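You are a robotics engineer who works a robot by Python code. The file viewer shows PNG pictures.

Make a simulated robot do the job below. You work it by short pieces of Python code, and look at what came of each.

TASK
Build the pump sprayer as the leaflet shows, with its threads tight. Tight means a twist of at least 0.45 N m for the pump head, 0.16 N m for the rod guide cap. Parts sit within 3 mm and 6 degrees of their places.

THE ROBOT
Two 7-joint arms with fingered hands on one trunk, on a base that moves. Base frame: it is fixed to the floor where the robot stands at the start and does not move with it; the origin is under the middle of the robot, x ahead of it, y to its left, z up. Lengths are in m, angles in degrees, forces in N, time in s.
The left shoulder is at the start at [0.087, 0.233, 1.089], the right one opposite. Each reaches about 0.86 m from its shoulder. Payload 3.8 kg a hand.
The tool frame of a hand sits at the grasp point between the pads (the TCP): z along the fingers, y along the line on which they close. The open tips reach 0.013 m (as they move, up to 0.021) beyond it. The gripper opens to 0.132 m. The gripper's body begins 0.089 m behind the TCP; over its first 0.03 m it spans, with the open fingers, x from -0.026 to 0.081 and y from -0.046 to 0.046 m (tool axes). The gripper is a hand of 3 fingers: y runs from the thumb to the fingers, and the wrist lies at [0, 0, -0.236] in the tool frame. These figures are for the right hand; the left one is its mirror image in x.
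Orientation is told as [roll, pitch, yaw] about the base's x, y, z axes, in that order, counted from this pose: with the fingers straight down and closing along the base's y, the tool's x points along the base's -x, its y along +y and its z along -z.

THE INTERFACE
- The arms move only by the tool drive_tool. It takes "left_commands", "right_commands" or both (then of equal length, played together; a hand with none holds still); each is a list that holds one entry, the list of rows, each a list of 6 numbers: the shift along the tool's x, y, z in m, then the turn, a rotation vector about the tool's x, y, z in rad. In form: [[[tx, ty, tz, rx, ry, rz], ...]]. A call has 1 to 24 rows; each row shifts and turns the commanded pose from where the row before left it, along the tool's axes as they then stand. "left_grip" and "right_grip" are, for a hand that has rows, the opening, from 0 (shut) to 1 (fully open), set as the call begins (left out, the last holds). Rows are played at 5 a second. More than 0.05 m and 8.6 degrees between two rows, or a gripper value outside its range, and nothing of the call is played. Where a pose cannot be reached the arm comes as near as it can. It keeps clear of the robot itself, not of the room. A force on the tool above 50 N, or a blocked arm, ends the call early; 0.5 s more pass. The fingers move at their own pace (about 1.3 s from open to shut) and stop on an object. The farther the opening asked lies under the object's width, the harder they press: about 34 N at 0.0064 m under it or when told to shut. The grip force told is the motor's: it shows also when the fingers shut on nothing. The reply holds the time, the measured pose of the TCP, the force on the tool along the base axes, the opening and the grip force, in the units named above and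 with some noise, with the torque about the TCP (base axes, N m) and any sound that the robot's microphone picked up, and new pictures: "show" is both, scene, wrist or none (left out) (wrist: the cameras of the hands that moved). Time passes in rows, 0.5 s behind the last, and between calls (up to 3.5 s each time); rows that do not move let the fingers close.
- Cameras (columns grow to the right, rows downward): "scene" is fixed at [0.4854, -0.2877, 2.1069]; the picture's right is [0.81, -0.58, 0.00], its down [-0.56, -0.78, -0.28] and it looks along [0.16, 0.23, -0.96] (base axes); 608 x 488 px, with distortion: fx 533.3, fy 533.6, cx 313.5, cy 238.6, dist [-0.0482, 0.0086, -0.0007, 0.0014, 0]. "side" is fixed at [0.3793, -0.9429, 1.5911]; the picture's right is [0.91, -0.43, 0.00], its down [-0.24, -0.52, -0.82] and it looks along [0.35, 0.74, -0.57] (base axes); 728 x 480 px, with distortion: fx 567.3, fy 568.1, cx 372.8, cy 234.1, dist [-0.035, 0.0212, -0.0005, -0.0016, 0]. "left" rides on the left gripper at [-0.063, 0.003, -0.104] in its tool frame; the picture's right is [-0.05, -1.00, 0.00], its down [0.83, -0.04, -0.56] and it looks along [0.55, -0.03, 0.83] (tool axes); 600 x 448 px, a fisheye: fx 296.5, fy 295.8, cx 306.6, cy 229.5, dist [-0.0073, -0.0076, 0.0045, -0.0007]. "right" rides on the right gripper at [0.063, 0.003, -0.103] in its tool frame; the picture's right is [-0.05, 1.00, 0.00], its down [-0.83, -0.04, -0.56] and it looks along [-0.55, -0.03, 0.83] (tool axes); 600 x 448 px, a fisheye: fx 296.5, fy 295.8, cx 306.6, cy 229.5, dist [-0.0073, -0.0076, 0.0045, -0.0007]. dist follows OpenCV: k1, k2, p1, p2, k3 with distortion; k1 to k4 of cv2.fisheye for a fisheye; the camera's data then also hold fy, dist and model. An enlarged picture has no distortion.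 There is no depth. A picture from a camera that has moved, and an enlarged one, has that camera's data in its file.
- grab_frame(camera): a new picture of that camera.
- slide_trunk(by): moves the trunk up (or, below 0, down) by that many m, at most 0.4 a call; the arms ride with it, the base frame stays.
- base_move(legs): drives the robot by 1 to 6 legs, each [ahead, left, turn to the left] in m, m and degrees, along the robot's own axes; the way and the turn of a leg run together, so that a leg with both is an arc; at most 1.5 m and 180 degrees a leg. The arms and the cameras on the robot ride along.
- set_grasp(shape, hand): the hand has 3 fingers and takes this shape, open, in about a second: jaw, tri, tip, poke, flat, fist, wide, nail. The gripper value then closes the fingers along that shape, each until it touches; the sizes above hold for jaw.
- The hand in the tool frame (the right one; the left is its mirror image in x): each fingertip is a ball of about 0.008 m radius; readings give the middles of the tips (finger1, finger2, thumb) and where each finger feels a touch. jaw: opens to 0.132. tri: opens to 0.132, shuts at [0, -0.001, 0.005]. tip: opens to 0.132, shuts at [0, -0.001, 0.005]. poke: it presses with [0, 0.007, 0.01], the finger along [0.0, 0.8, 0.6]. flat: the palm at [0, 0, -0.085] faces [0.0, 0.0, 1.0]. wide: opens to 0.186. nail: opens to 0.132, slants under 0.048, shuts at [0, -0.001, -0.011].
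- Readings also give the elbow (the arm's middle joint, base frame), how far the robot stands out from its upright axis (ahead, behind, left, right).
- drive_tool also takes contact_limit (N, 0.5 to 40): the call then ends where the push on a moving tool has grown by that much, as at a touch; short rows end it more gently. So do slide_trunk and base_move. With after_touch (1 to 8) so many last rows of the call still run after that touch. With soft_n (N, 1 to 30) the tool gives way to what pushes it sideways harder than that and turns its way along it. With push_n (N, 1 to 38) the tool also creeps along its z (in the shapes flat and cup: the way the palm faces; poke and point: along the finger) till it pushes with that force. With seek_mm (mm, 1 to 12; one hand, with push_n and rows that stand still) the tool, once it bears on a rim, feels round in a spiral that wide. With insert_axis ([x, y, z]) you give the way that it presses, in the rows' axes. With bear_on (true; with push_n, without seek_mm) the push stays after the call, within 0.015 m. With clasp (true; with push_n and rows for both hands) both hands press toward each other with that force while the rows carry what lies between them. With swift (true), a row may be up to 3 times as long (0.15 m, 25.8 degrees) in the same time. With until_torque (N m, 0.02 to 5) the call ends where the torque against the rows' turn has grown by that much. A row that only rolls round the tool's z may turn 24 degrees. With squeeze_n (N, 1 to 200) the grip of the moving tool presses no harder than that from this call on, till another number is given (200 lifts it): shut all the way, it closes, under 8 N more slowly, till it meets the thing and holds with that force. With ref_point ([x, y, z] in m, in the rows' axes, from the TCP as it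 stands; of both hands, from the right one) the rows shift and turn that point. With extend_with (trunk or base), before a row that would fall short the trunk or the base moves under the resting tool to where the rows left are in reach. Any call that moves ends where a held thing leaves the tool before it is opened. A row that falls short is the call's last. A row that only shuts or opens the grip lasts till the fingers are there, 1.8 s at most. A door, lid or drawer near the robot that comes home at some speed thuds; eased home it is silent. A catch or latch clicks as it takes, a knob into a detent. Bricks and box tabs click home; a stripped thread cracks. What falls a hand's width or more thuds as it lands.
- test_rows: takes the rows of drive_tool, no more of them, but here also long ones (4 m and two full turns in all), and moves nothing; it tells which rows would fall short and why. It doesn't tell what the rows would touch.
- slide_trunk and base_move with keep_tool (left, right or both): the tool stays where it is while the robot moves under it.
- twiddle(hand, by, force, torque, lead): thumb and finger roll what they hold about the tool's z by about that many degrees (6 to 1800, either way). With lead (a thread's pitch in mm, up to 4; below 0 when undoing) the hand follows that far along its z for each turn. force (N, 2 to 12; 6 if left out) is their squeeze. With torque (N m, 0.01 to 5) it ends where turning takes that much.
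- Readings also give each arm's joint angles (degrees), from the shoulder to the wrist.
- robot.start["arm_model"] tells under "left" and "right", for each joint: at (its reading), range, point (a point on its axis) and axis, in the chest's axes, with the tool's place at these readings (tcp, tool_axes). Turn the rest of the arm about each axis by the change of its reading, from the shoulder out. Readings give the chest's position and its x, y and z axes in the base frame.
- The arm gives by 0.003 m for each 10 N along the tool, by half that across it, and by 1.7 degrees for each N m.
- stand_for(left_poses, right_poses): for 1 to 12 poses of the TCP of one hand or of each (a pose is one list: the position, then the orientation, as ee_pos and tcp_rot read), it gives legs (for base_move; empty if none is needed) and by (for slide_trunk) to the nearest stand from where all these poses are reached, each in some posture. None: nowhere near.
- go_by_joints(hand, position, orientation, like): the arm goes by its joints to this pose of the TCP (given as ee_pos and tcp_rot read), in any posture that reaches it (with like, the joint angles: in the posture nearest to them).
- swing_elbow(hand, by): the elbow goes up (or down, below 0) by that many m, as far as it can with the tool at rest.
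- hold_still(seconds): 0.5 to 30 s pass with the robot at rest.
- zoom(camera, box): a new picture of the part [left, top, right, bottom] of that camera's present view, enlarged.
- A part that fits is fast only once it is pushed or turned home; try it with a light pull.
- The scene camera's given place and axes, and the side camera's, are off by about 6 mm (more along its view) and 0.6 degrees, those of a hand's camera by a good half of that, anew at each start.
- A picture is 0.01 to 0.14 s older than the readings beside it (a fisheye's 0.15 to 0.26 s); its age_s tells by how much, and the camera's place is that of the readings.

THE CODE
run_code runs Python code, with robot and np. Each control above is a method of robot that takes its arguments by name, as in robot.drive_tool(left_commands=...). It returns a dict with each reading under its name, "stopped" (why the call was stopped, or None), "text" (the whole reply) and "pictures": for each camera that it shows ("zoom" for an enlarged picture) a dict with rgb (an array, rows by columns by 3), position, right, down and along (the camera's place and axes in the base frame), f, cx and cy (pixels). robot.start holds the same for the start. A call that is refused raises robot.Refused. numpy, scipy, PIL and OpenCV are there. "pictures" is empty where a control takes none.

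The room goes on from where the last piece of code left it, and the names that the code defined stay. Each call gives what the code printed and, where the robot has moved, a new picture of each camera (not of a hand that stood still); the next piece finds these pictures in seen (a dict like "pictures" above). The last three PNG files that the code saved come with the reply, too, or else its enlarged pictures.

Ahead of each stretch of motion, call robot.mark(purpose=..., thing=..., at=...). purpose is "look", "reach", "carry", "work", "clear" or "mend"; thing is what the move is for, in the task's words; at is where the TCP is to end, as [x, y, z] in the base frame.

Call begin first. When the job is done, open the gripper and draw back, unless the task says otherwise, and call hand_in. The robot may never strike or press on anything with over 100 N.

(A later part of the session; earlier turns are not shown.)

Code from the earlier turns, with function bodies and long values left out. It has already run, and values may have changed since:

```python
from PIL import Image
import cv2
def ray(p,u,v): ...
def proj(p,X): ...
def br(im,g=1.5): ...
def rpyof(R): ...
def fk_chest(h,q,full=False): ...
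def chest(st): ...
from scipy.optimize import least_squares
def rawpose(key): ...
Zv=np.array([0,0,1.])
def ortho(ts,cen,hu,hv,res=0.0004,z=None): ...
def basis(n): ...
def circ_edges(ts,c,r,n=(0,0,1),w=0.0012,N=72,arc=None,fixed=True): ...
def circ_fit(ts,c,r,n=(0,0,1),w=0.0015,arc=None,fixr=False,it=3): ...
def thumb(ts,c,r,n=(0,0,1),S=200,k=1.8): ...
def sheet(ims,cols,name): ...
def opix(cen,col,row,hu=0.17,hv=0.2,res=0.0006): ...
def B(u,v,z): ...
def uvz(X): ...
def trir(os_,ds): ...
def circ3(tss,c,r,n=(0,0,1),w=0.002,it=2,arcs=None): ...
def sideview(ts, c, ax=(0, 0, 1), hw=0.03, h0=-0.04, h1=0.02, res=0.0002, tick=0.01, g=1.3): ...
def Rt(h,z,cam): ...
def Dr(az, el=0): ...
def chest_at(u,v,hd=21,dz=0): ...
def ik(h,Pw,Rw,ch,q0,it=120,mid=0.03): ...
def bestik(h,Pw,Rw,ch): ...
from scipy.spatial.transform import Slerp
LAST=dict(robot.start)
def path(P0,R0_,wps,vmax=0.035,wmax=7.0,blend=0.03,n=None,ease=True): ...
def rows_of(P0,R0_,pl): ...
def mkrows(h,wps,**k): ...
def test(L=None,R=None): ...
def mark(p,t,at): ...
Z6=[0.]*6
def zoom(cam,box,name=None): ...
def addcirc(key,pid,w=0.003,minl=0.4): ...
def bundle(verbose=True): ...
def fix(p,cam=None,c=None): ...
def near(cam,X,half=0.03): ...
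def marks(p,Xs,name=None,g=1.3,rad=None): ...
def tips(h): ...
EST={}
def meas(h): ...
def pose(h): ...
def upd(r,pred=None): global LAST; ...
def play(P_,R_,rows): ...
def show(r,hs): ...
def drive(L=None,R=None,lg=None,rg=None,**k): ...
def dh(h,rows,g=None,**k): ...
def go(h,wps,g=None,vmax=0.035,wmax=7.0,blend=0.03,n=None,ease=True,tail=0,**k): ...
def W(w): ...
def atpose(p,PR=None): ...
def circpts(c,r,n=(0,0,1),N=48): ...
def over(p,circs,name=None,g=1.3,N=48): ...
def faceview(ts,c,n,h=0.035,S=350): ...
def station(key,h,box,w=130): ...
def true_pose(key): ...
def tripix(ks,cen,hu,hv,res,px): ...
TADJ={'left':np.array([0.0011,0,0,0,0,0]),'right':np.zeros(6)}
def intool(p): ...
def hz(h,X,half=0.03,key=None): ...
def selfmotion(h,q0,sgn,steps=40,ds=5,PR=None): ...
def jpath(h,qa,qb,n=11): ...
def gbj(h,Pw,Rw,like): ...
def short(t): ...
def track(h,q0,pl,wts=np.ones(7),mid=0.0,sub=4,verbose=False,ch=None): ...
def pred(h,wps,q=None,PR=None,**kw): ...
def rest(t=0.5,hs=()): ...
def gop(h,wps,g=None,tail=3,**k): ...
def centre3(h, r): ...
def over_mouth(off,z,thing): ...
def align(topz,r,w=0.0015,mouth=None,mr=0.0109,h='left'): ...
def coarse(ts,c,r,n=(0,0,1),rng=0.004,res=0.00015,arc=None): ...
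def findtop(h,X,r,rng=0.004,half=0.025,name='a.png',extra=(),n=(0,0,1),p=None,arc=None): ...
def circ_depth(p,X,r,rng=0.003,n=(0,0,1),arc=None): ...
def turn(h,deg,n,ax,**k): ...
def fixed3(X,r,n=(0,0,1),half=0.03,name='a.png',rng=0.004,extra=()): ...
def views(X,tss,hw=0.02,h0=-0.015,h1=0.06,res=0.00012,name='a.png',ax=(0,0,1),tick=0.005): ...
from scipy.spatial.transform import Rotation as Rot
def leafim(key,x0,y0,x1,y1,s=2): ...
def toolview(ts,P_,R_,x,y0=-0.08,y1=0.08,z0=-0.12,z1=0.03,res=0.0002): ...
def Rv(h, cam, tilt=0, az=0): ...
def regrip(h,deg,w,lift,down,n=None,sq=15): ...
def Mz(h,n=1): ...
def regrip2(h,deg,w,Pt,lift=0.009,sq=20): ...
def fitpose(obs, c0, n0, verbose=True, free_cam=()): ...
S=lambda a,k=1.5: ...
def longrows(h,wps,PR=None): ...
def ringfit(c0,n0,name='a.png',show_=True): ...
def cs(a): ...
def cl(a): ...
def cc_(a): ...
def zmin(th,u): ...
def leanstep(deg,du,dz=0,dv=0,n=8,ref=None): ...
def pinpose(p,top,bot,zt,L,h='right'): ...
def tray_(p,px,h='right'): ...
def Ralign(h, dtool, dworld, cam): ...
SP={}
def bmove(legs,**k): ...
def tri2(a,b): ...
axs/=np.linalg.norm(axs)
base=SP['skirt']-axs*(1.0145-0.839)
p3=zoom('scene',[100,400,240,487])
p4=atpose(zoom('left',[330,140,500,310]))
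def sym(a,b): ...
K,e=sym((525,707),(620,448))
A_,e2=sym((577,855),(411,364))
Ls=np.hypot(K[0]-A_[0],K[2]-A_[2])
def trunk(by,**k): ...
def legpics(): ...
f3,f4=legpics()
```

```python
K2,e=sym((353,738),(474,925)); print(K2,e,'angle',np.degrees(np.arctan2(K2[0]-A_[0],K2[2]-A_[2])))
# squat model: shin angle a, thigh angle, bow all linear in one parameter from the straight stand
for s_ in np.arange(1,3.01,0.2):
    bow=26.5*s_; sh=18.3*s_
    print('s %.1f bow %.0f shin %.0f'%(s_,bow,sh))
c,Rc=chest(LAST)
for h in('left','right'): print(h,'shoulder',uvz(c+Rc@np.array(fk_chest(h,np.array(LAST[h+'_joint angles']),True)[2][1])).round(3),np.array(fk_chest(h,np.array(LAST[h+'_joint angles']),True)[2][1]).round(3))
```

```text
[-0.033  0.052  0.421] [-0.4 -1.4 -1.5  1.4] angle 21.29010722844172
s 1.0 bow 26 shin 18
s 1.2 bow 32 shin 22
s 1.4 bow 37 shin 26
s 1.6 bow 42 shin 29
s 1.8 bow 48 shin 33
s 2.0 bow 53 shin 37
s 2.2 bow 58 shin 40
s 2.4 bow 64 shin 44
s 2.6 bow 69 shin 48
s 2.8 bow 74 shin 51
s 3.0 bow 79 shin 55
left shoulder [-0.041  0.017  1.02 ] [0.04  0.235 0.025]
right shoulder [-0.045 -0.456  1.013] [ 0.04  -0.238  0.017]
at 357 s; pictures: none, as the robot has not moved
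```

```python
r=trunk(-0.13)
r=upd(robot.set_grasp(shape='jaw',hand='right')); show(r,[])
f3,f4=legpics()
GB=base+0.10*axs
zdir=-Zv+axs*axs[2]; zdir/=np.linalg.norm(zdir)
RG=Rt('right',zdir,axs); print(uvz(GB),uvz(zdir))
wp=[(B(0.27,-0.48,0.58),Rv('right',70)),(GB-0.19*zdir,RG),(GB-0.11*zdir,RG)]
pred('right',wp+[(GB+0.004*zdir,RG)])
print(robot.test_rows(right_commands=[longrows('right',wp+[(GB+0.004*zdir,RG)])])['text'])
```

```text
left t 360.2 uvz [0.2851 0.0498 0.837 ] rot [-0.3, -0.2, 10.9] F [-0.7 -0.2 -0.4] M [ 0.02  0.02 -0.03] w 0.0682 g 0.0 q [107.5, 87.8, -30.0, 121.9, -65.7, 115.0, -32.1]
right t 360.2 uvz [ 0.3015 -0.6002  0.8002] rot [-0.1, -0.3, -18.9] F [-0.3  0.4  0.3] M [ 0.02  0.02 -0.02] w 0.0156 g 0.1 q [63.1, 113.5, -7.2, 113.6, 113.8, -96.4, -13.9]
  | the trunk leant on something, up to 9 N
chest [-0.061 -0.218  0.894] bow 39.0 [-0.188, 0.294] [0.513, 0.304, 0.576, 0.61]
[ 0.053  -0.3413  0.1517] [-0.4257 -0.0751 -0.9018]
    [ 62. 113.  -7. 116. 113. -95.  -9.] 0.0 [ 0.05 -0.75  0.99]
    [ 64.  97. -18. 129.  96. -92.  43.] 0.0 [ 0.09 -0.76  0.9 ]
    [ 67.  79. -36. 133.  75. -93.  91.] 0.0 [ 0.13 -0.73  0.8 ]
    [ 66.  53. -56. 120.  60. -99. 130.] 0.0 [ 0.15 -0.65  0.68]
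    [ 58.  34. -62.  93.  52. -89. 146.] 0.0 [ 0.11 -0.57  0.6 ]
    [ 50.  22. -65.  62.  44. -68. 134.] 0.0 [ 0.05 -0.51  0.57]
    [ 50.  22. -65.  62.  44. -68. 134.] 0.0 [ 0.05 -0.51  0.57]
every row is in reach
right fingertips at the last pose, as now bent (base frame): [[0.215, -0.359, 0.138], [0.196, -0.37, 0.148], [0.13, -0.238, 0.145]]
at 361 s; pictures: scene, right, left, side, a.png, b.png
```

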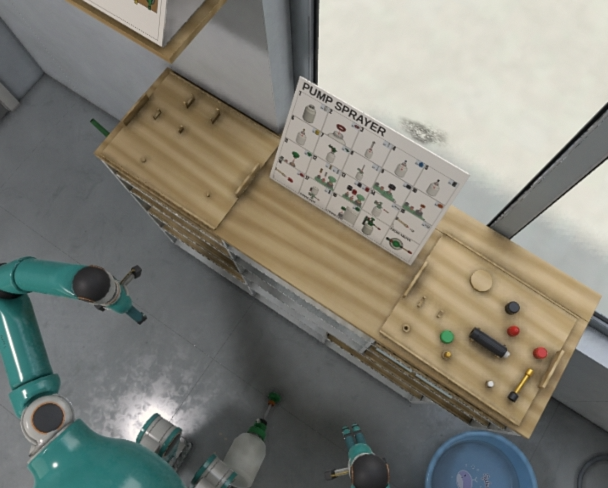

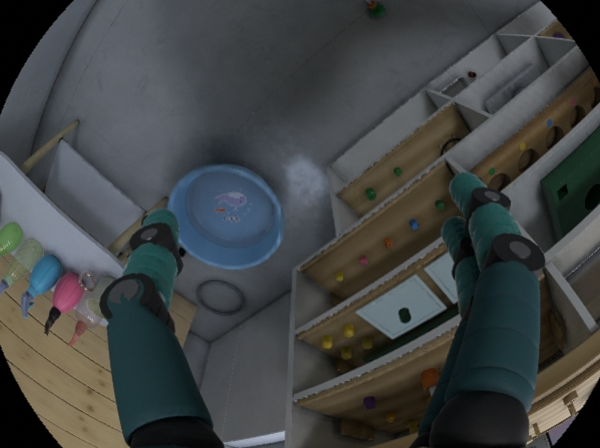

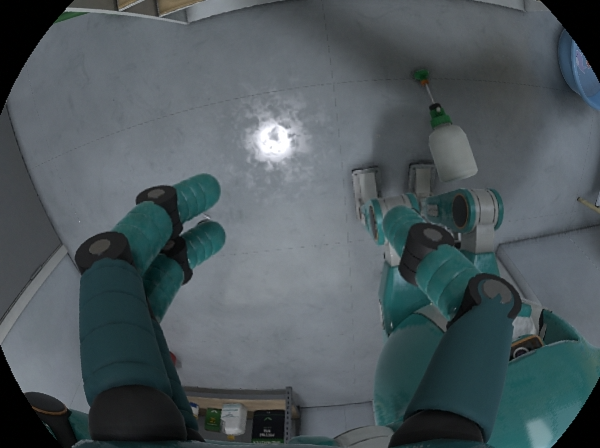

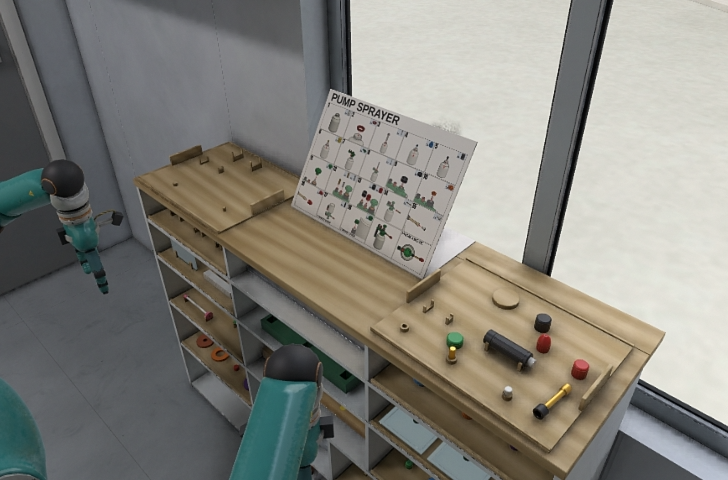

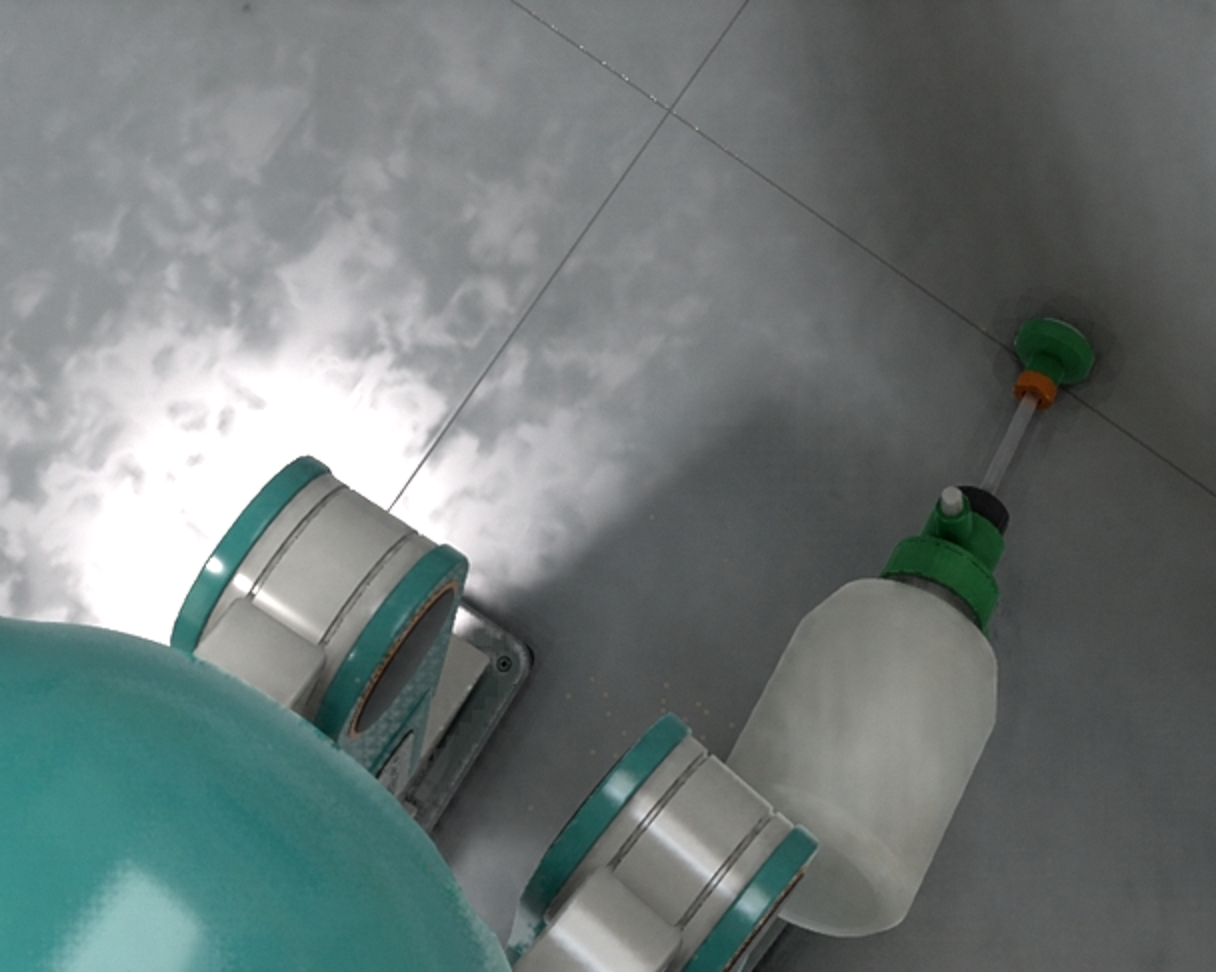

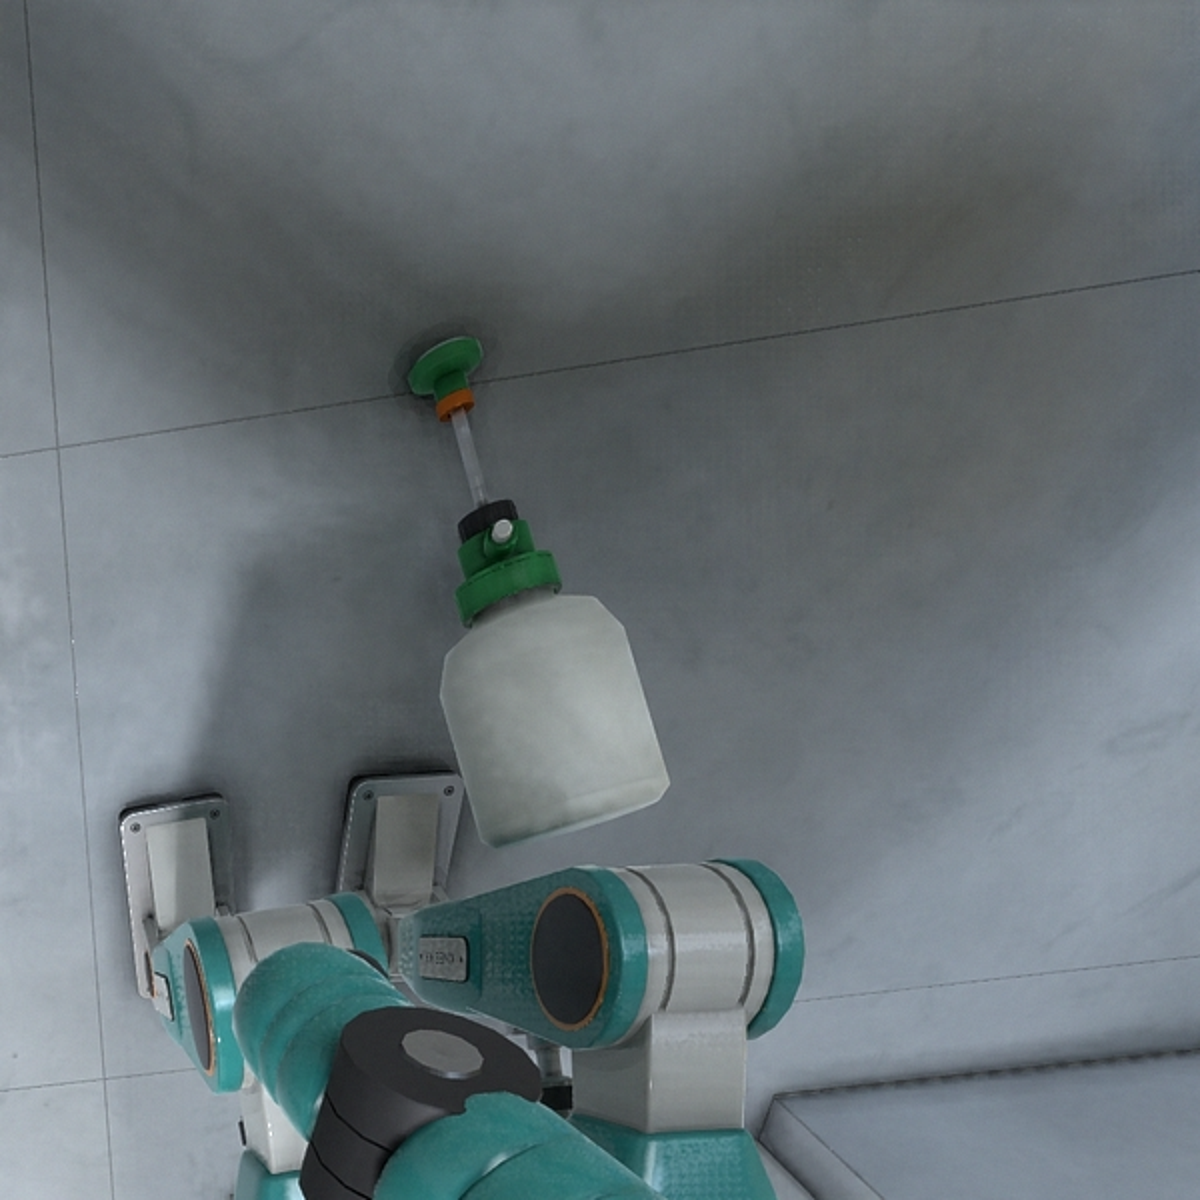

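```python
f1,f2=f3,f4
for nm,a,b in (('spigot',(951,495),(502,529)),('knob',(1055,350),(446,366)),('ring',(1036,389),(456,404)),('cap',(977,513),(487,523)),('skirt',(941,585),(508,588)),('shoulder',(896,680),(534,660))):
    X,e=tri2(a,b); SP[nm]=X; print(nm,uvz(X).round(3),e)
axs=SP['knob']-SP['skirt']; axs/=np.linalg.norm(axs); print('axis',uvz(axs).round(3),'tilt',np.degrees(np.arcsin(axs[2])))
base=SP['skirt']-axs*(1.0145-0.839); print('base',uvz(base))
cc=[(base+axs*t,0.06,axs) for t in (0.005,0.06,0.12)]+[(SP['skirt'],0.0335,axs),(SP['knob'],0.0243,axs)]
def over0(f,circs):
    im=br(f['rgb'],1.4).copy()
    for i,c in enumerate(circs):
        for q in proj(f,circpts(*c,N=48)): cv2.circle(im,(int(round(q[0]*8)),int(round(q[1]*8))),8,[(0,255,255),(255,255,0),(255,0,255),(0,255,0),(255,128,0)][i%5],-1,cv2.LINE_AA,3)
    return im
Image.fromarray(np.hstack([over0(f1,cc),over0(f2,cc)[60:546]])).resize((1812,729),Image.BICUBIC).save('a.png')
for t in (0,0.06,0.12):
    lo=base+axs*t; dn=-Zv+axs*axs[2]; dn/=np.linalg.norm(dn); print(t,'underside',uvz(lo+0.06*dn).round(3))
K3,e=sym((407,660),(570,958)); print(K3,e)
```

```text
spigot [ 0.188 -0.318  0.146] [0.93, 0.93]
knob [ 0.279 -0.314  0.029] [0.97, 0.97]
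ring [ 0.256 -0.318  0.044] [0.88, 0.88]
cap [ 0.183 -0.332  0.09 ] [1.94, 1.94]
skirt [ 0.143 -0.339  0.122] [1.76, 1.76]
shoulder [ 0.096 -0.35   0.153] [1.29, 1.29]
axis [ 0.817  0.154 -0.556] tilt -33.765879814081416
base [ 0.0001 -0.3661  0.2193]
0 underside [-0.033 -0.372  0.169]
0.06 underside [ 0.016 -0.363  0.136]
0.12 underside [ 0.065 -0.354  0.103]
[0.006 0.054 0.408] [-0.3 -1.5 -1.3  1.3]
at 361 s; pictures: a.png
```

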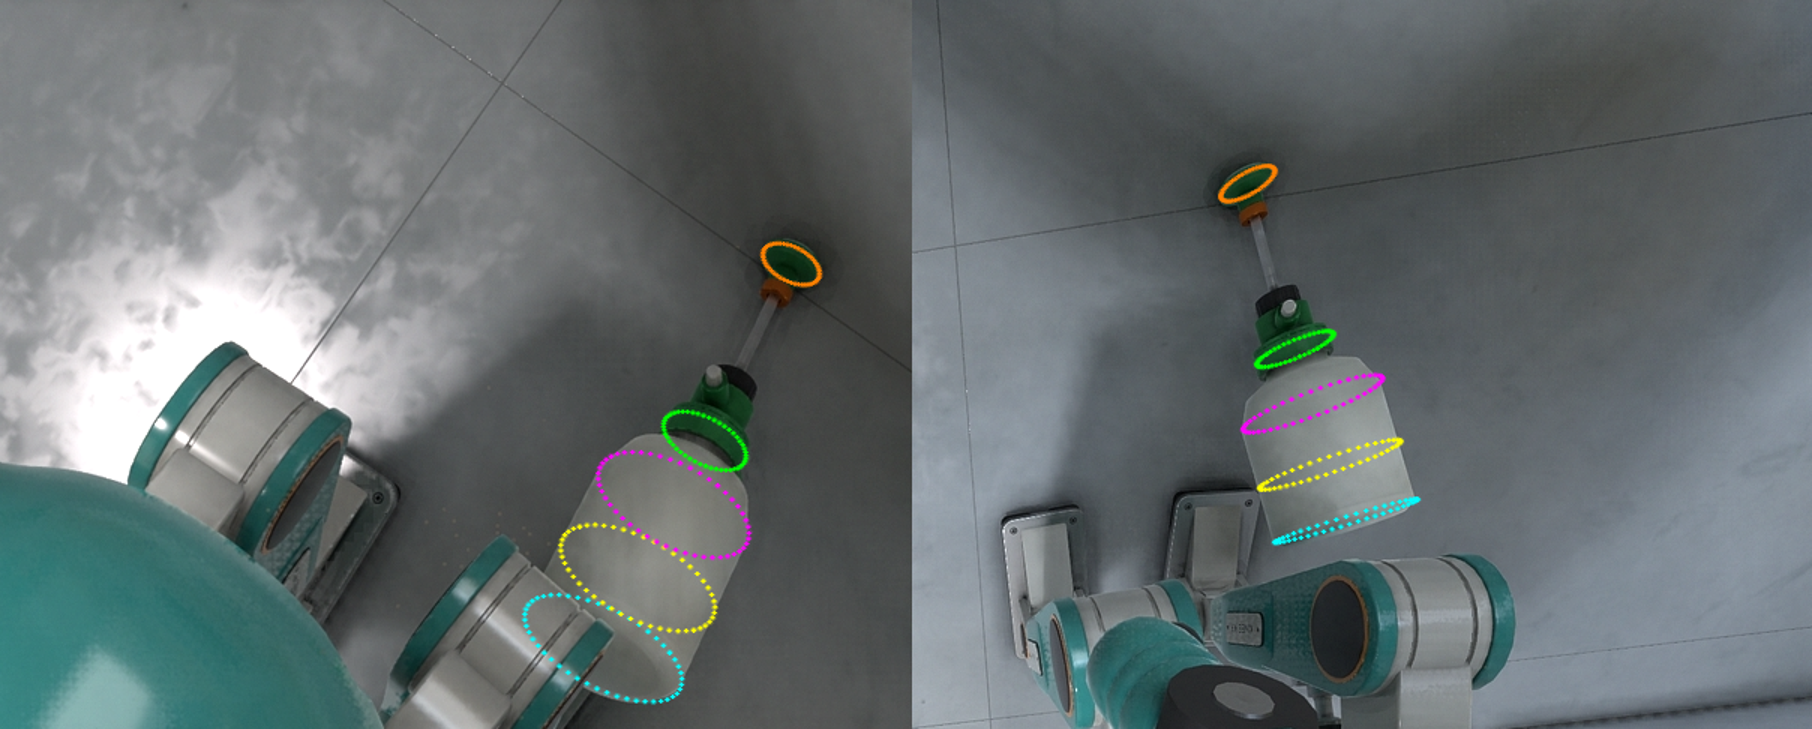

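```python
def cylfit(edges,c0,n0,r):
    # edges: list of (fixed picture, [pixels on the outline])
    e1,e2,n0=basis(n0)
    def res(x):
        c=c0+x[0]*e1+x[1]*e2; n=n0+x[2]*e1+x[3]*e2; n=n/np.linalg.norm(n); o=[]
        for f,pts in edges:
            for a in pts:
                d=ray(f,*a); m=np.cross(d,n); o.append((abs((c-f['position'])@m)/np.linalg.norm(m)-r)*1e3)
        return np.array(o)
    s=least_squares(res,np.zeros(4),x_scale=[1e-3,1e-3,1e-2,1e-2]); x=s.x; n=n0+x[2]*e1+x[3]*e2
    return c0+x[0]*e1+x[1]*e2,n/np.linalg.norm(n),s.fun.round(1)
E=[(f1,np.array([(805,617),(728,765),(996,720),(908,918)])/2),(f2,np.array([(441,695),(482,838),(625,628),(669,785)])/2)]
GB,ax2,e=cylfit(E,base+0.095*axs,axs,0.06); print(uvz(GB),uvz(ax2),e)
axs=(axs+ax2)/np.linalg.norm(axs+ax2)
zdir=-Zv+axs*axs[2]; zdir/=np.linalg.norm(zdir)
RG=Rt('right',zdir,axs)
wp=[(B(0.28,-0.48,0.58),Rv('right',70)),(GB-0.19*zdir,RG),(GB-0.11*zdir,RG)]
pred('right',wp+[(GB+0.004*zdir,RG)]); print(len(mkrows('right',wp,vmax=0.045,wmax=8.3)))
mark('mend','pump sprayer',GB)
r=gop('right',wp,1.0,vmax=0.045,wmax=8.3)
```

```text
[ 0.0753 -0.3527  0.1625] [ 0.8235  0.1601 -0.5443] [-0.7 -0.1 -0.9 -0.4 -0.6 -1.1 -0.4 -0.8]
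    [ 62. 113.  -7. 115. 113. -95.  -9.] 0.0 [ 0.05 -0.75  0.99]
    [ 66.  96. -18. 128.  96. -93.  41.] 0.0 [ 0.09 -0.76  0.9 ]
    [ 68.  79. -36. 131.  77. -92.  86.] 0.0 [ 0.13 -0.73  0.81]
    [  71.   54.  -56.  114.   66. -100.  122.] 0.0 [ 0.17 -0.64  0.7 ]
    [ 68.  33. -63.  81.  66. -93. 138.] 0.0 [ 0.16 -0.55  0.63]
    [ 58.  22. -68.  56.  58. -74. 128.] 0.0 [ 0.1  -0.51  0.58]
    [ 58.  20. -68.  52.  57. -72. 126.] 0.0 [ 0.09 -0.5   0.58]
20
right t 365.8 uvz [ 0.1342 -0.3412  0.254 ] rot [-0.1, -33.5, -147.9] F [ 0.5 -0.5  0.2] M [-0.05 -0.01  0.03] w 0.1314 g 0.0 q [60.9, 27.9, -60.6, 72.8, 57.6, -88.9, 133.2]
  | left_mean force: [0.11, -0.13, 0.3]
  | right_mean force: [0.07, -0.35, -0.09]
at 366 s; pictures: scene, right, side
```

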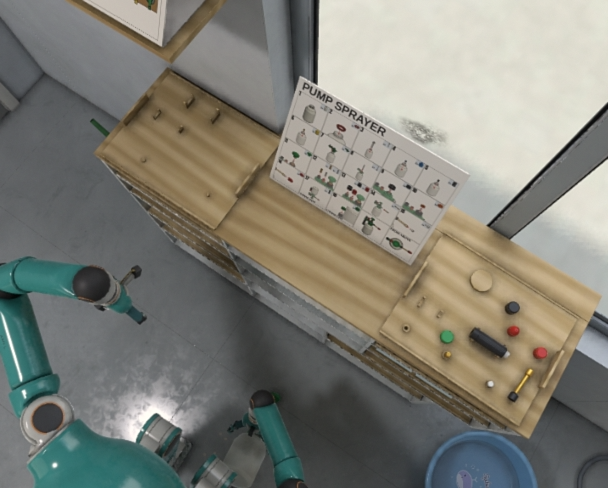

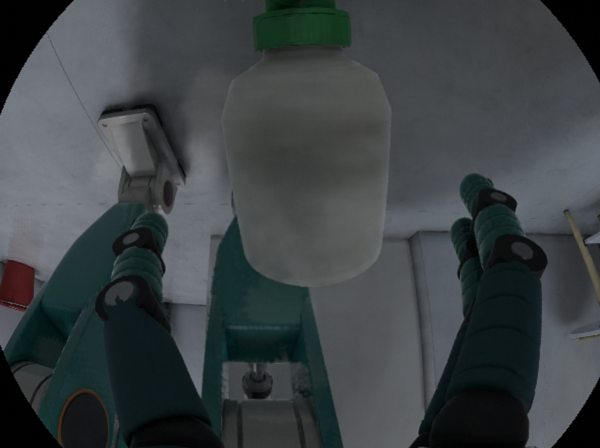

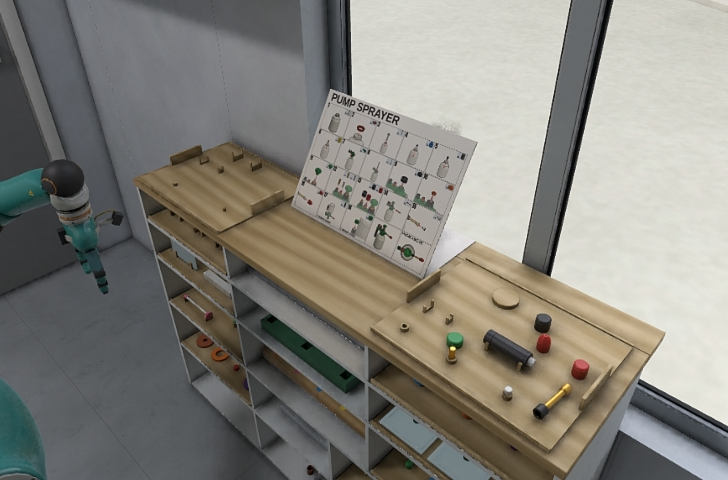

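```python
P_,R_=pose('right')
p=atpose(zoom('right',[160,0,460,300])); f=fix(p)
cc=[(GB+axs*(t-0.095),0.06,axs) for t in (0.005,0.06,0.12)]+[(GB+axs*0.08,0.0335,axs)]
Image.fromarray(over0(f,cc)).resize((1200,1200),Image.BICUBIC).save('a.png')
print(R_.T@(GB-P_))
```

```text
[0.0003 0.0002 0.1094]
at 366 s; pictures: a.png
```

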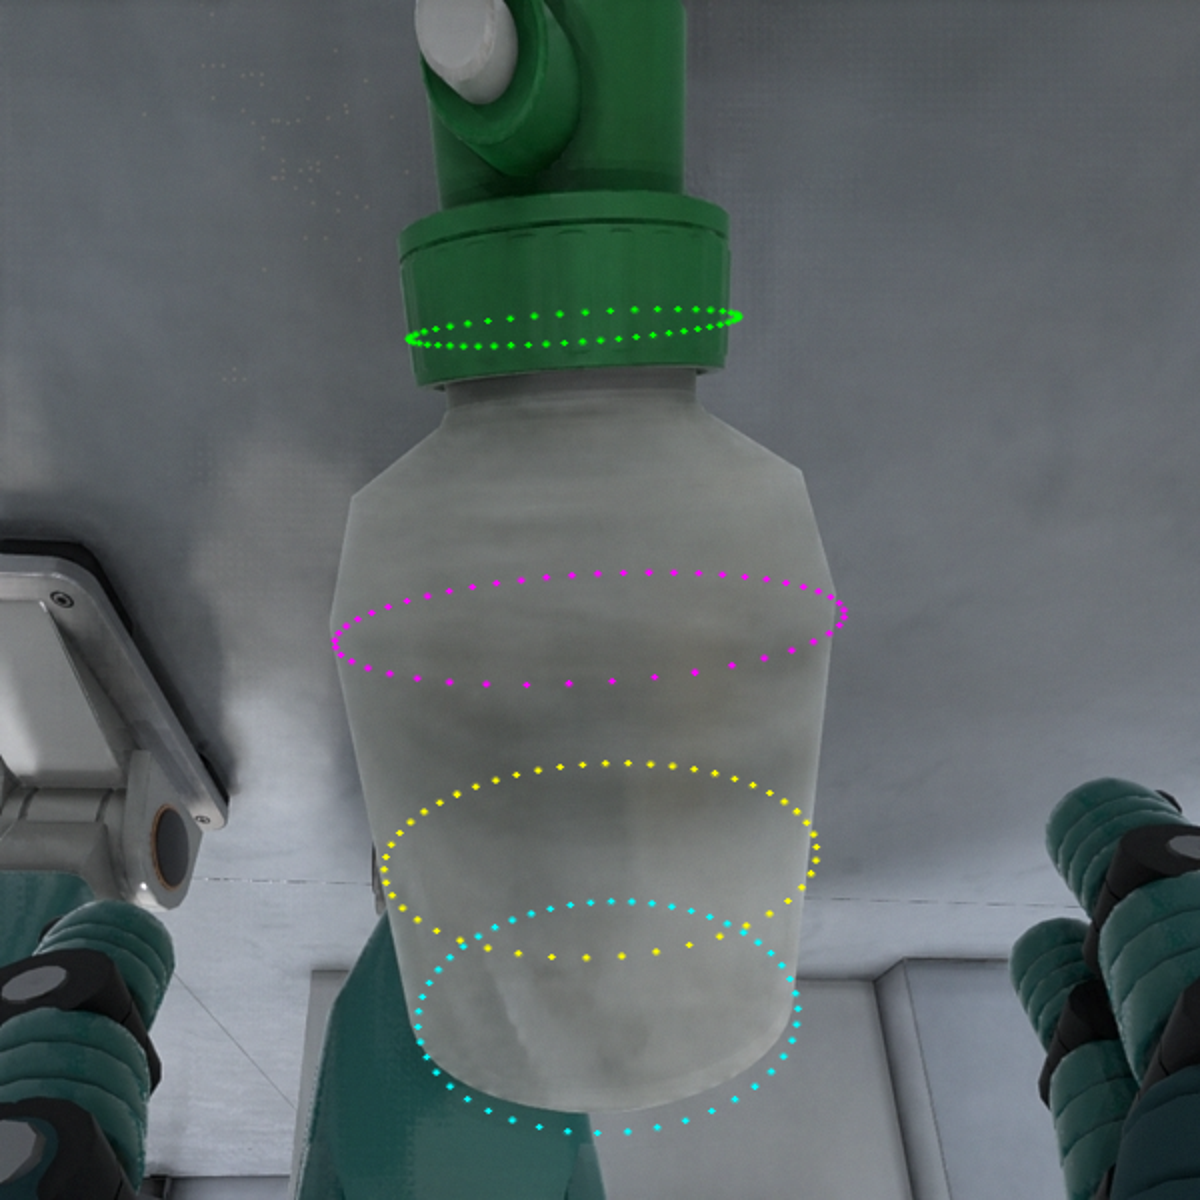

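```python
P_,R_=pose('right')
Pg=P_+R_@np.array([0.004,-0.0015,0.112])
r=go('right',[(P_+R_@np.array([0.004,-0.0015,0.06]),R_,0.02),(Pg,R_,0.01)],blend=0.005,contact_limit=5)
if not r['stopped']:
    r=dh('right',[Z6]*4,0,squeeze_n=34); print(LAST['right_fingertips'])
```

```text
right t 370.7 uvz [ 0.0766 -0.3506  0.1584] rot [-0.1, -33.6, -147.9] F [ 0.9 -0.1 -0.4] M [0.03 0.01 0.  ] w 0.1314 g 0.0 q [56.2, 18.2, -62.9, 50.2, 52.6, -74.1, 123.6]
right t 372.1 uvz [ 0.0768 -0.3504  0.158 ] rot [-0.1, -33.5, -147.8] F [-0.3  0.3  0.8] M [ 0.02  0.   -0.01] w 0.116 g 33.9 q [56.2, 18.3, -62.9, 50.4, 52.7, -74.1, 123.6]
  | left_mean force: [0.11, 0.03, -0.03]
  | right_mean force: [0.0, 0.0, 0.24]
  | right_touch: [[0.0116, 0.061, 0.004], [-0.0108, 0.0613, 0.0027], [-0.0005, -0.0599, -0.0032]]
[[0.0124, 0.0665, 0.0055], [-0.012, 0.0653, 0.0051], [-0.0001, -0.064, 0.0048]]
at 372 s; pictures: scene, right, side
```

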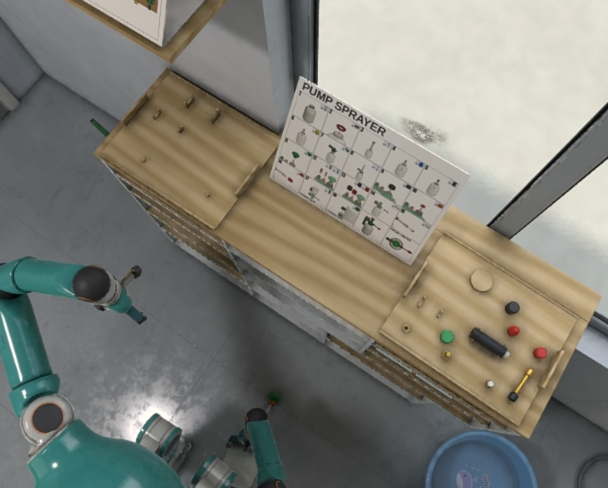

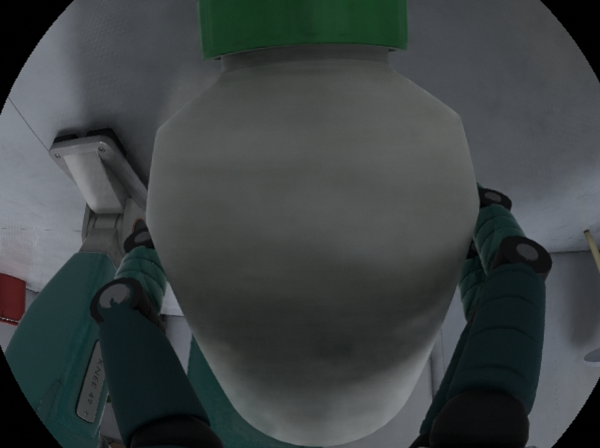

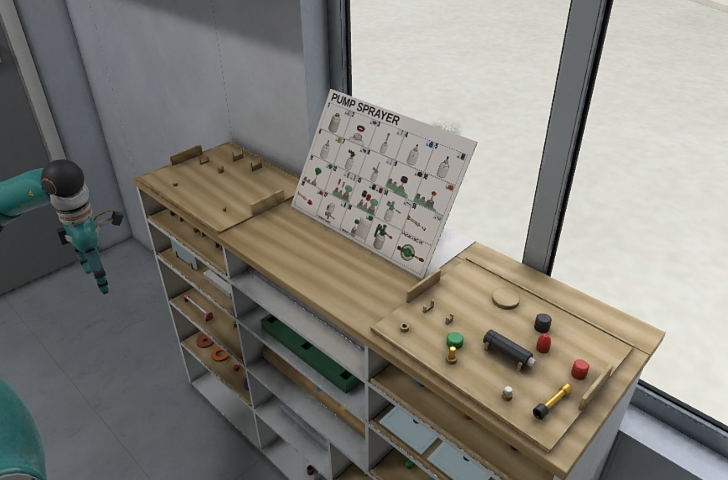

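```python
P_,R_=pose('right')
mark('mend','pump sprayer',B(0.64,-0.229,0.935))
P1=P_-0.10*R_[:,2]+0.015*R_[:,0]
r=go('right',[(P_-0.02*R_[:,2]+0.003*R_[:,0],R_,0.01),(P1,R_,0.025)],blend=0.01,tail=3)
P_,R_=pose('right')
RBr=Rt('right',Dr(74),Zv)
Pc=B(0.345,-0.235,0.79)
Rm=Slerp([0,1],Rot.from_matrix([Rv('right',11),RBr]))
wp=[(B(0.235,-0.38,0.37),Rv('right',11)),(B(0.29,-0.36,0.55),Rm(0.45).as_matrix()),(B(0.33,-0.28,0.70),Rm(0.85).as_matrix()),(Pc,RBr)]
pred('right',wp); print(len(mkrows('right',wp,vmax=0.035,wmax=7)))
print(robot.test_rows(right_commands=[longrows('right',wp)])['text'])
```

```text
right t 374.2 uvz [ 0.1434 -0.3378  0.2329] rot [-0.3, -33.7, -147.7] F [ 0.5  0.1 -4.1] M [-0.02  0.16 -0.02] w 0.1154 g 33.4 q [61.2, 24.0, -58.5, 64.6, 55.4, -87.2, 128.4]
  | left_mean force: [-0.13, -0.07, 0.21]
  | right_mean force: [0.01, 0.13, -3.59]
  | right_touch: [[0.012, 0.061, 0.0049], [-0.0118, 0.0608, 0.0032], [-0.0009, -0.0589, -0.0022]]
    [ 60.  27. -58.  72.  54. -88. 132.] 0.0 [ 0.12 -0.53  0.6 ]
    [ 55.  47. -51. 112.  41. -87. 145.] 0.0 [ 0.1  -0.64  0.64]
    [ 48.  61. -39. 132.  39. -72. 136.] 0.0 [ 0.07 -0.7   0.69]
    [ 38.  73. -24. 139.  48. -45. 121.] 0.0 [ 0.04 -0.75  0.75]
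    [ 44.  77. -25. 136.  64. -19.  99.] 0.0 [ 0.06 -0.75  0.77]
    [ 57.  68. -25. 131. 107. -16.  52.] 0.0 [ 0.11 -0.72  0.74]
    [ 58.  65. -24. 130. 108. -18.  50.] 0.0 [ 0.12 -0.71  0.73]
22
every row is in reach
right fingertips at the last pose, as now bent (base frame): [[0.47, -0.085, 0.804], [0.469, -0.085, 0.78], [0.34, -0.097, 0.792]]
at 374 s; pictures: scene, right, side
```

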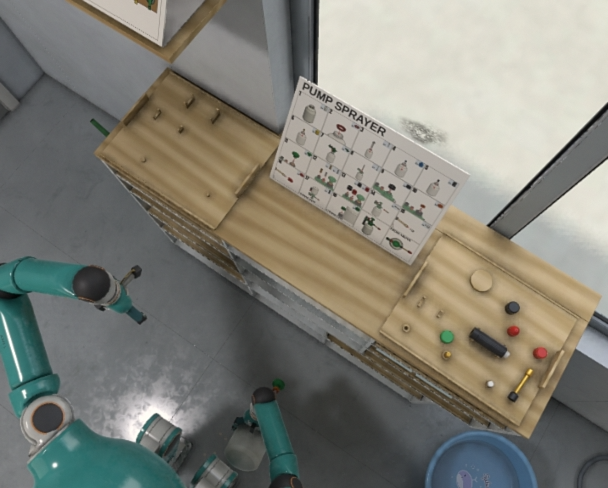

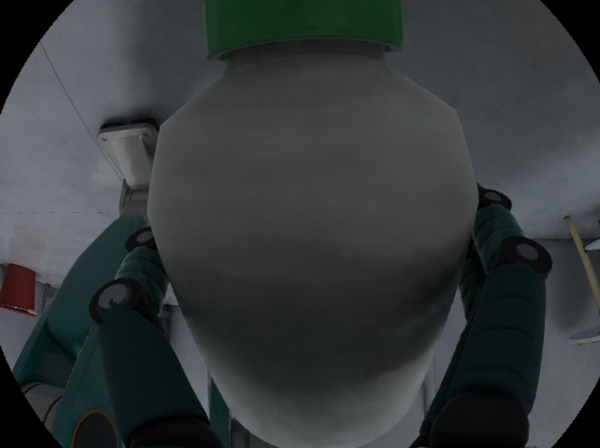

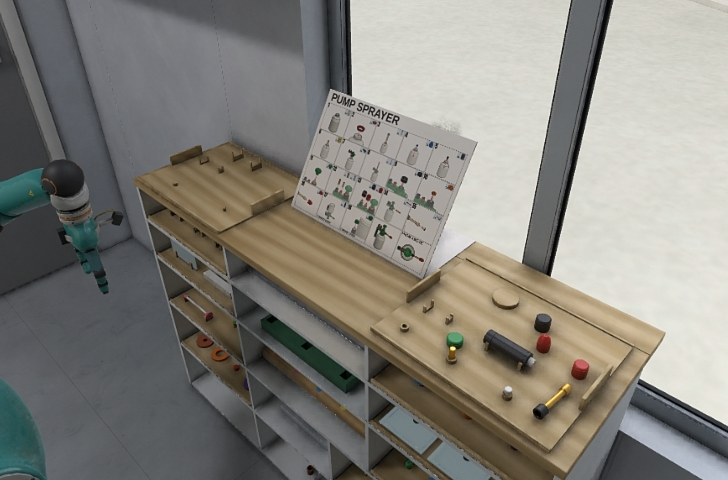

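```python
def ringpts(x,r,n=12): return [[x,r*np.cos(a),r*np.sin(a)] for a in np.linspace(0,2*np.pi,n,endpoint=False)]
HELD=np.array(ringpts(-0.1,0.06)+ringpts(0.03,0.06)+ringpts(0.255,0.026)+[[0.12,0.02,0.095],[0.12,-0.02,0.095]])
wp=[(B(0.215,-0.39,0.37),Rv('right',11)),(B(0.26,-0.37,0.55),Rm(0.45).as_matrix()),(B(0.32,-0.28,0.70),Rm(0.85).as_matrix()),(Pc,RBr)]
for P1,R1 in path(P_,R_,wp,vmax=0.035,wmax=7):
    X=np.array([uvz(P1+R1@a) for a in HELD]); kn=np.hypot(X[:,0]-0.006,X[:,2]-0.408)
    print('max u %.3f  knee %.3f  min z %.2f'%(X[:,0].max(),kn.min(),X[:,2].min()),end=' | ')
pred('right',wp)
```

```text
max u 0.381  knee 0.103  min z 0.10 | max u 0.406  knee 0.095  min z 0.14 | max u 0.429  knee 0.092  min z 0.18 | max u 0.448  knee 0.092  min z 0.22 | max u 0.463  knee 0.097  min z 0.26 | max u 0.473  knee 0.102  min z 0.30 | max u 0.476  knee 0.107  min z 0.33 | max u 0.477  knee 0.114  min z 0.36 | max u 0.475  knee 0.124  min z 0.37 | max u 0.471  knee 0.137  min z 0.39 | max u 0.465  knee 0.153  min z 0.41 | max u 0.457  knee 0.170  min z 0.43 | max u 0.449  knee 0.189  min z 0.46 | max u 0.441  knee 0.210  min z 0.48 | max u 0.432  knee 0.232  min z 0.50 | max u 0.422  knee 0.255  min z 0.52 | max u 0.411  knee 0.278  min z 0.55 | max u 0.399  knee 0.302  min z 0.58 | max u 0.396  knee 0.328  min z 0.61 | max u 0.394  knee 0.356  min z 0.64 | max u 0.400  knee 0.384  min z 0.67 | max u 0.403  knee 0.398  min z 0.69 |     [ 60.  28. -58.  73.  54. -88. 132.] 0.0 [ 0.12 -0.53  0.6 ]
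    [ 53.  49. -51. 115.  39. -87. 146.] 0.0 [ 0.09 -0.65  0.64]
    [ 43.  64. -39. 136.  37. -71. 138.] 0.0 [ 0.05 -0.72  0.7 ]
    [ 32.  77. -23. 143.  44. -41. 124.] 0.0 [ 0.03 -0.76  0.77]
    [ 42.  79. -26. 139.  58. -17. 104.] 0.0 [ 0.06 -0.76  0.78]
    [ 84.  85. -62. 132.  63.  11. 102.] 0.0 [ 0.15 -0.73  0.85]
    [ 88.  84. -64. 131.  61.  12. 105.] 0.0 [ 0.16 -0.73  0.86]
at 374 s; pictures: none, as the robot has not moved
```

```python
wp=[(B(0.232,-0.39,0.37),Rv('right',11)),(B(0.285,-0.365,0.55),Rm(0.45).as_matrix()),(B(0.33,-0.28,0.70),Rm(0.85).as_matrix()),(Pc,RBr)]
print(max(max(uvz(P1+R1@a)[0] for a in HELD) for P1,R1 in path(P_,R_,wp,vmax=0.035,wmax=7)))
r=gop('right',wp,tail=2,vmax=0.035,wmax=7)
if r and not r['stopped']:
    r=trunk(0.19)
```

```text
0.4967186024739112
right t 379.4 uvz [ 0.3423 -0.2352  0.7909] rot [107.3, 89.8, 22.2] F [-0.2 -0.2 -4.7] M [0.   0.01 0.02] w 0.1149 g 34.5 q [81.0, 82.8, -55.7, 131.5, 51.1, 9.0, 113.6]
  | left_mean force: [0.29, 0.13, 0.04]
  | right_mean force: [-0.25, 0.18, -3.6]
  | right_touch: [[0.0119, 0.0611, 0.0046], [-0.0113, 0.061, 0.0024], [-0.0008, -0.0589, -0.0022]]
left t 382.3 uvz [0.2863 0.0505 1.0251] rot [-0.4, 0.0, 10.9] F [ 0.4 -0.  -0.8] M [ 0.02 -0.01 -0.02] w 0.0682 g 0.2 q [98.3, 80.8, -34.9, 114.1, -70.5, 115.4, -37.1]
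right t 382.3 uvz [ 0.343  -0.2353  0.9801] rot [21.5, 89.8, -63.7] F [ 0.4 -0.3 -3. ] M [-0.04  0.01 -0.04] w 0.1143 g 34.2 q [81.9, 78.1, -68.4, 123.8, 47.6, 14.2, 119.9]
  | right_touch: [[0.0129, 0.0604, 0.005], [-0.0106, 0.0607, 0.002], [-0.0001, -0.0588, -0.003]]
chest [-0.099 -0.217  1.078] bow 26.6 [-0.378, 0.104] [0.556, 0.28, 0.565, 0.566]
at 382 s; pictures: scene, right, left, side
```

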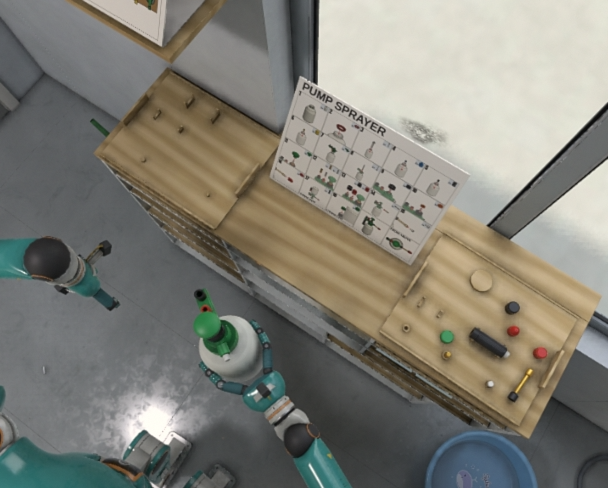

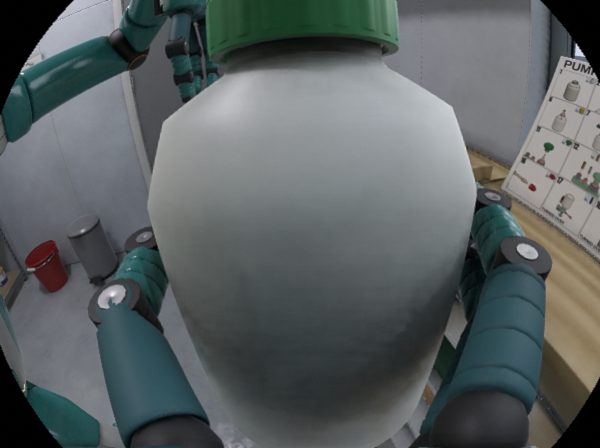

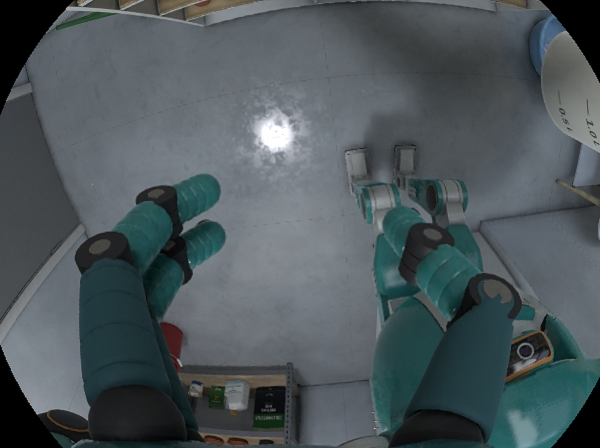

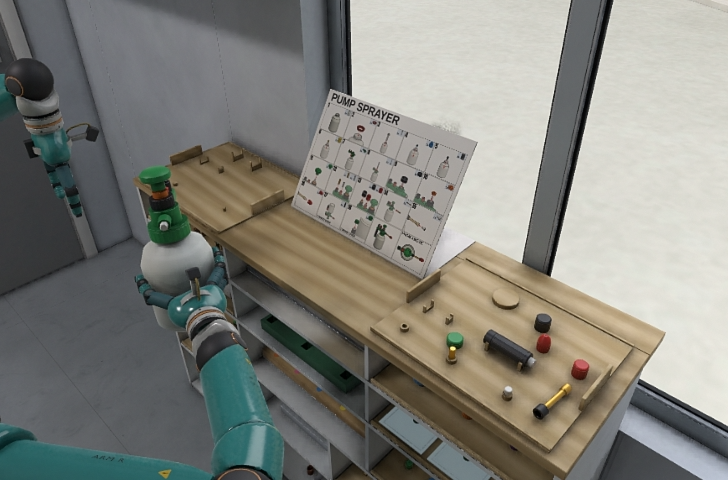

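```python
import inspect
from PIL import Image
a=robot.grab_frame(camera='side')['pictures']['side']; b=robot.grab_frame(camera='scene')['pictures']['scene']
Image.fromarray(a['rgb']).resize((1456,960)).save('side.png'); Image.fromarray(b['rgb']).resize((1216,976)).save('scene.png')
print({k:v for k,v in LAST.items() if k not in('pictures','text')})
```

```text
{'stopped': None, 'time': 382.3, 'left_ee_pos': [0.2491, 0.1497, 1.0245], 'left_tcp_rot': [-0.4, 0.0, 10.9], 'left_ft_force': [0.4, 0.1, -0.8], 'left_moment': [0.02, 0.0, -0.02], 'left_gripper_width': 0.0682, 'left_grip_force': 0.2, 'left_shape': 'jaw', 'left_fingertips': [[-0.0121, 0.0415, 0.0046], [0.0131, 0.0421, 0.0049], [-0.0001, -0.044, 0.004]], 'left_joint angles': [98.3, 80.8, -34.9, 114.1, -70.5, 115.4, -37.1], 'left_elbow': [0.0343, 0.3074, 1.1252], 'right_ee_pos': [0.4047, -0.0971, 0.9796], 'right_tcp_rot': [21.5, 89.8, -63.7], 'right_ft_force': [0.5, -0.1, -3.0], 'right_moment': [-0.04, 0.0, -0.04], 'right_gripper_width': 0.1143, 'right_grip_force': 34.2, 'right_shape': 'jaw', 'right_fingertips': [[0.0121, 0.0656, 0.0058], [-0.012, 0.0653, 0.0051], [0.0003, -0.0648, 0.0052]], 'right_joint angles': [81.9, 78.1, -68.4, 123.8, 47.6, 14.2, 119.9], 'right_elbow': [0.3828, -0.6209, 1.0508], 'trunk travel left (down, up)': [-0.378, 0.104], 'robot x, y, heading': [-0.0516, -0.252, 20.9], 'stands out': [0.556, 0.28, 0.565, 0.566], 'chest position': [-0.0142, -0.2381, 1.0776], 'chest axes': [[0.8348, 0.3208, -0.4474], [-0.3586, 0.9335, 0.0], [0.4176, 0.1604, 0.8943]], 'arm_model': {'left': {'at': [135.29, 71.56, -59.39, 104.5, -56.03, 115.16, -15.42], 'range': [[-66.0, 170.0], [-23.0, 147.0], [-147.0, 147.0], [2.0, 144.0], [-164.0, 164.0], [-115.0, 115.0], [-172.0, 172.0]], 'point': [[0.02, 0.1739, 0.0], [0.0344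, 0.2326, 0.0333], [0.074, 0.2959, 0.0948], [0.1704, 0.4218, 0.2581], [0.1853, 0.3521, 0.3278], [0.1901, 0.1756, 0.4266], [0.2148, 0.1756, 0.3775]], 'axis': [[0.0, -0.9553, -0.2955], [-0.7106, -0.2079, 0.6721], [-0.4099, -0.6541, -0.6357], [0.9028, -0.1913, -0.3852], [-0.0236, 0.8722, -0.4886], [0.8606, 0.2664, 0.434], [-0.4504, 0.0005, 0.8928]], 'slides': [False, False, False, False, False, False, False], 'tcp': [0.2965, 0.1755, 0.2156], 'tool_axes': [[-0.8928, -0.0006, -0.4504], [-0.0003, 1.0, -0.0007], [0.4504, -0.0005, -0.8928]]}, 'right': {'at': [165.18, 65.03, -80.9, 91.79, 139.29, -115.17, -15.8], 'range': [[-66.0, 170.0], [-23.0, 147.0], [-147.0, 147.0], [2.0, 144.0], [-164.0, 164.0], [-115.0, 115.0], [-172.0, 172.0]], 'point': [[0.02, -0.1739, 0.0], [0.0252, -0.2311, 0.0383], [0.0418, -0.281, 0.1195], [0.0816, -0.3723, 0.3242], [0.0895, -0.3039, 0.3963], [0.0953, -0.1279, 0.496], [0.1201, -0.1278, 0.4469]], 'axis': [[0.0, -0.9553, 0.2955], [0.9667, -0.0756, -0.2443], [0.1717, -0.5164, 0.839], [-0.9846, -0.0602, 0.1644], [0.029, 0.8699, 0.4924], [0.8589, -0.2736, 0.4328], [0.4504, 0.0015, -0.8928]], 'slides': [False, False, False, False, False, False, False], 'tcp': [0.2018, -0.1275, 0.2849], 'tool_axes': [[-0.8928, 0.0013, -0.4504], [0.0005, 1.0, 0.0019], [0.4504, 0.0015, -0.8928]]}}, "left joints allow a turn about the tool's z of": [130.0, -220.0], "right joints allow a turn about the tool's z of": [80.0, -360.0], 'left_touch': [[-0.0105, 0.0229, 0.0056], [0.0086, 0.0223, 0.0047], [0.0015, -0.0222, 0.0031]], 'left_mean force': [0.29, 0.13, 0.04], 'right_mean force': [-0.25, 0.18, -3.6], 'right_touch': [[0.0129, 0.0604, 0.005], [-0.0106, 0.0607, 0.002], [-0.0001, -0.0588, -0.003]], 'stopped in row 3 (right hand)': "the force on the tool changed by as much as was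 asked; the commanded pose now lies on the row's line, as far along as the tool got", 'stopped in row 6 (left hand)': "the force on the tool changed by as much as was asked; the commanded pose now lies on the row's line, as far along as the tool got", 'heard': 'thud, thud, thud, thud', 'stopped in row 8 (right hand)': "the force on the tool changed by as much as was asked; the commanded pose now lies on the row's line, as far along as the tool got", 'stopped in row 9 (right hand)': 'the torque grew by the amount asked; the commanded pose is now the measured one', 'stopped in row 4 (right hand)': "the force on the tool changed by as much as was asked; the commanded pose now lies on the row's line, as far along as the tool got", 'stopped in row 11 (left hand)': "the force on the tool changed by as much as was asked; the commanded pose now lies on the row's line, as far along as the tool got", 'stopped in row 15 (left hand)': 'the torque grew by the amount asked; the commanded pose is now the measured one', 'stopped in row 14 (left hand)': 'the torque grew by the amount asked; the commanded pose is now the measured one', 'stopped in row 4 (left hand)': 'the held thing left the tool; the commanded pose is now the measured one', 'stopped in row 13 (left hand)': "the force on the tool changed by as much as was asked; the commanded pose now lies on the row's line, as far along as the tool got", 'stopped in row 7 (left hand)': "the force on the tool changed by as much as was asked; the commanded pose now lies on the row's line, as far along as the tool got", 'stopped in row 14 (right hand)': "the force on the tool changed by as much as was asked; the commanded pose now lies on the row's line, as far along as the tool got", 'stopped in row 7 (right hand)': "the force on the tool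 changed by as much as was asked; the commanded pose now lies on the row's line, as far along as the tool got", 'the trunk leant on something, up to 5 N': '', 'the trunk leant on something, up to 9 N': ''}
at 382 s; pictures: side.png, scene.png
```

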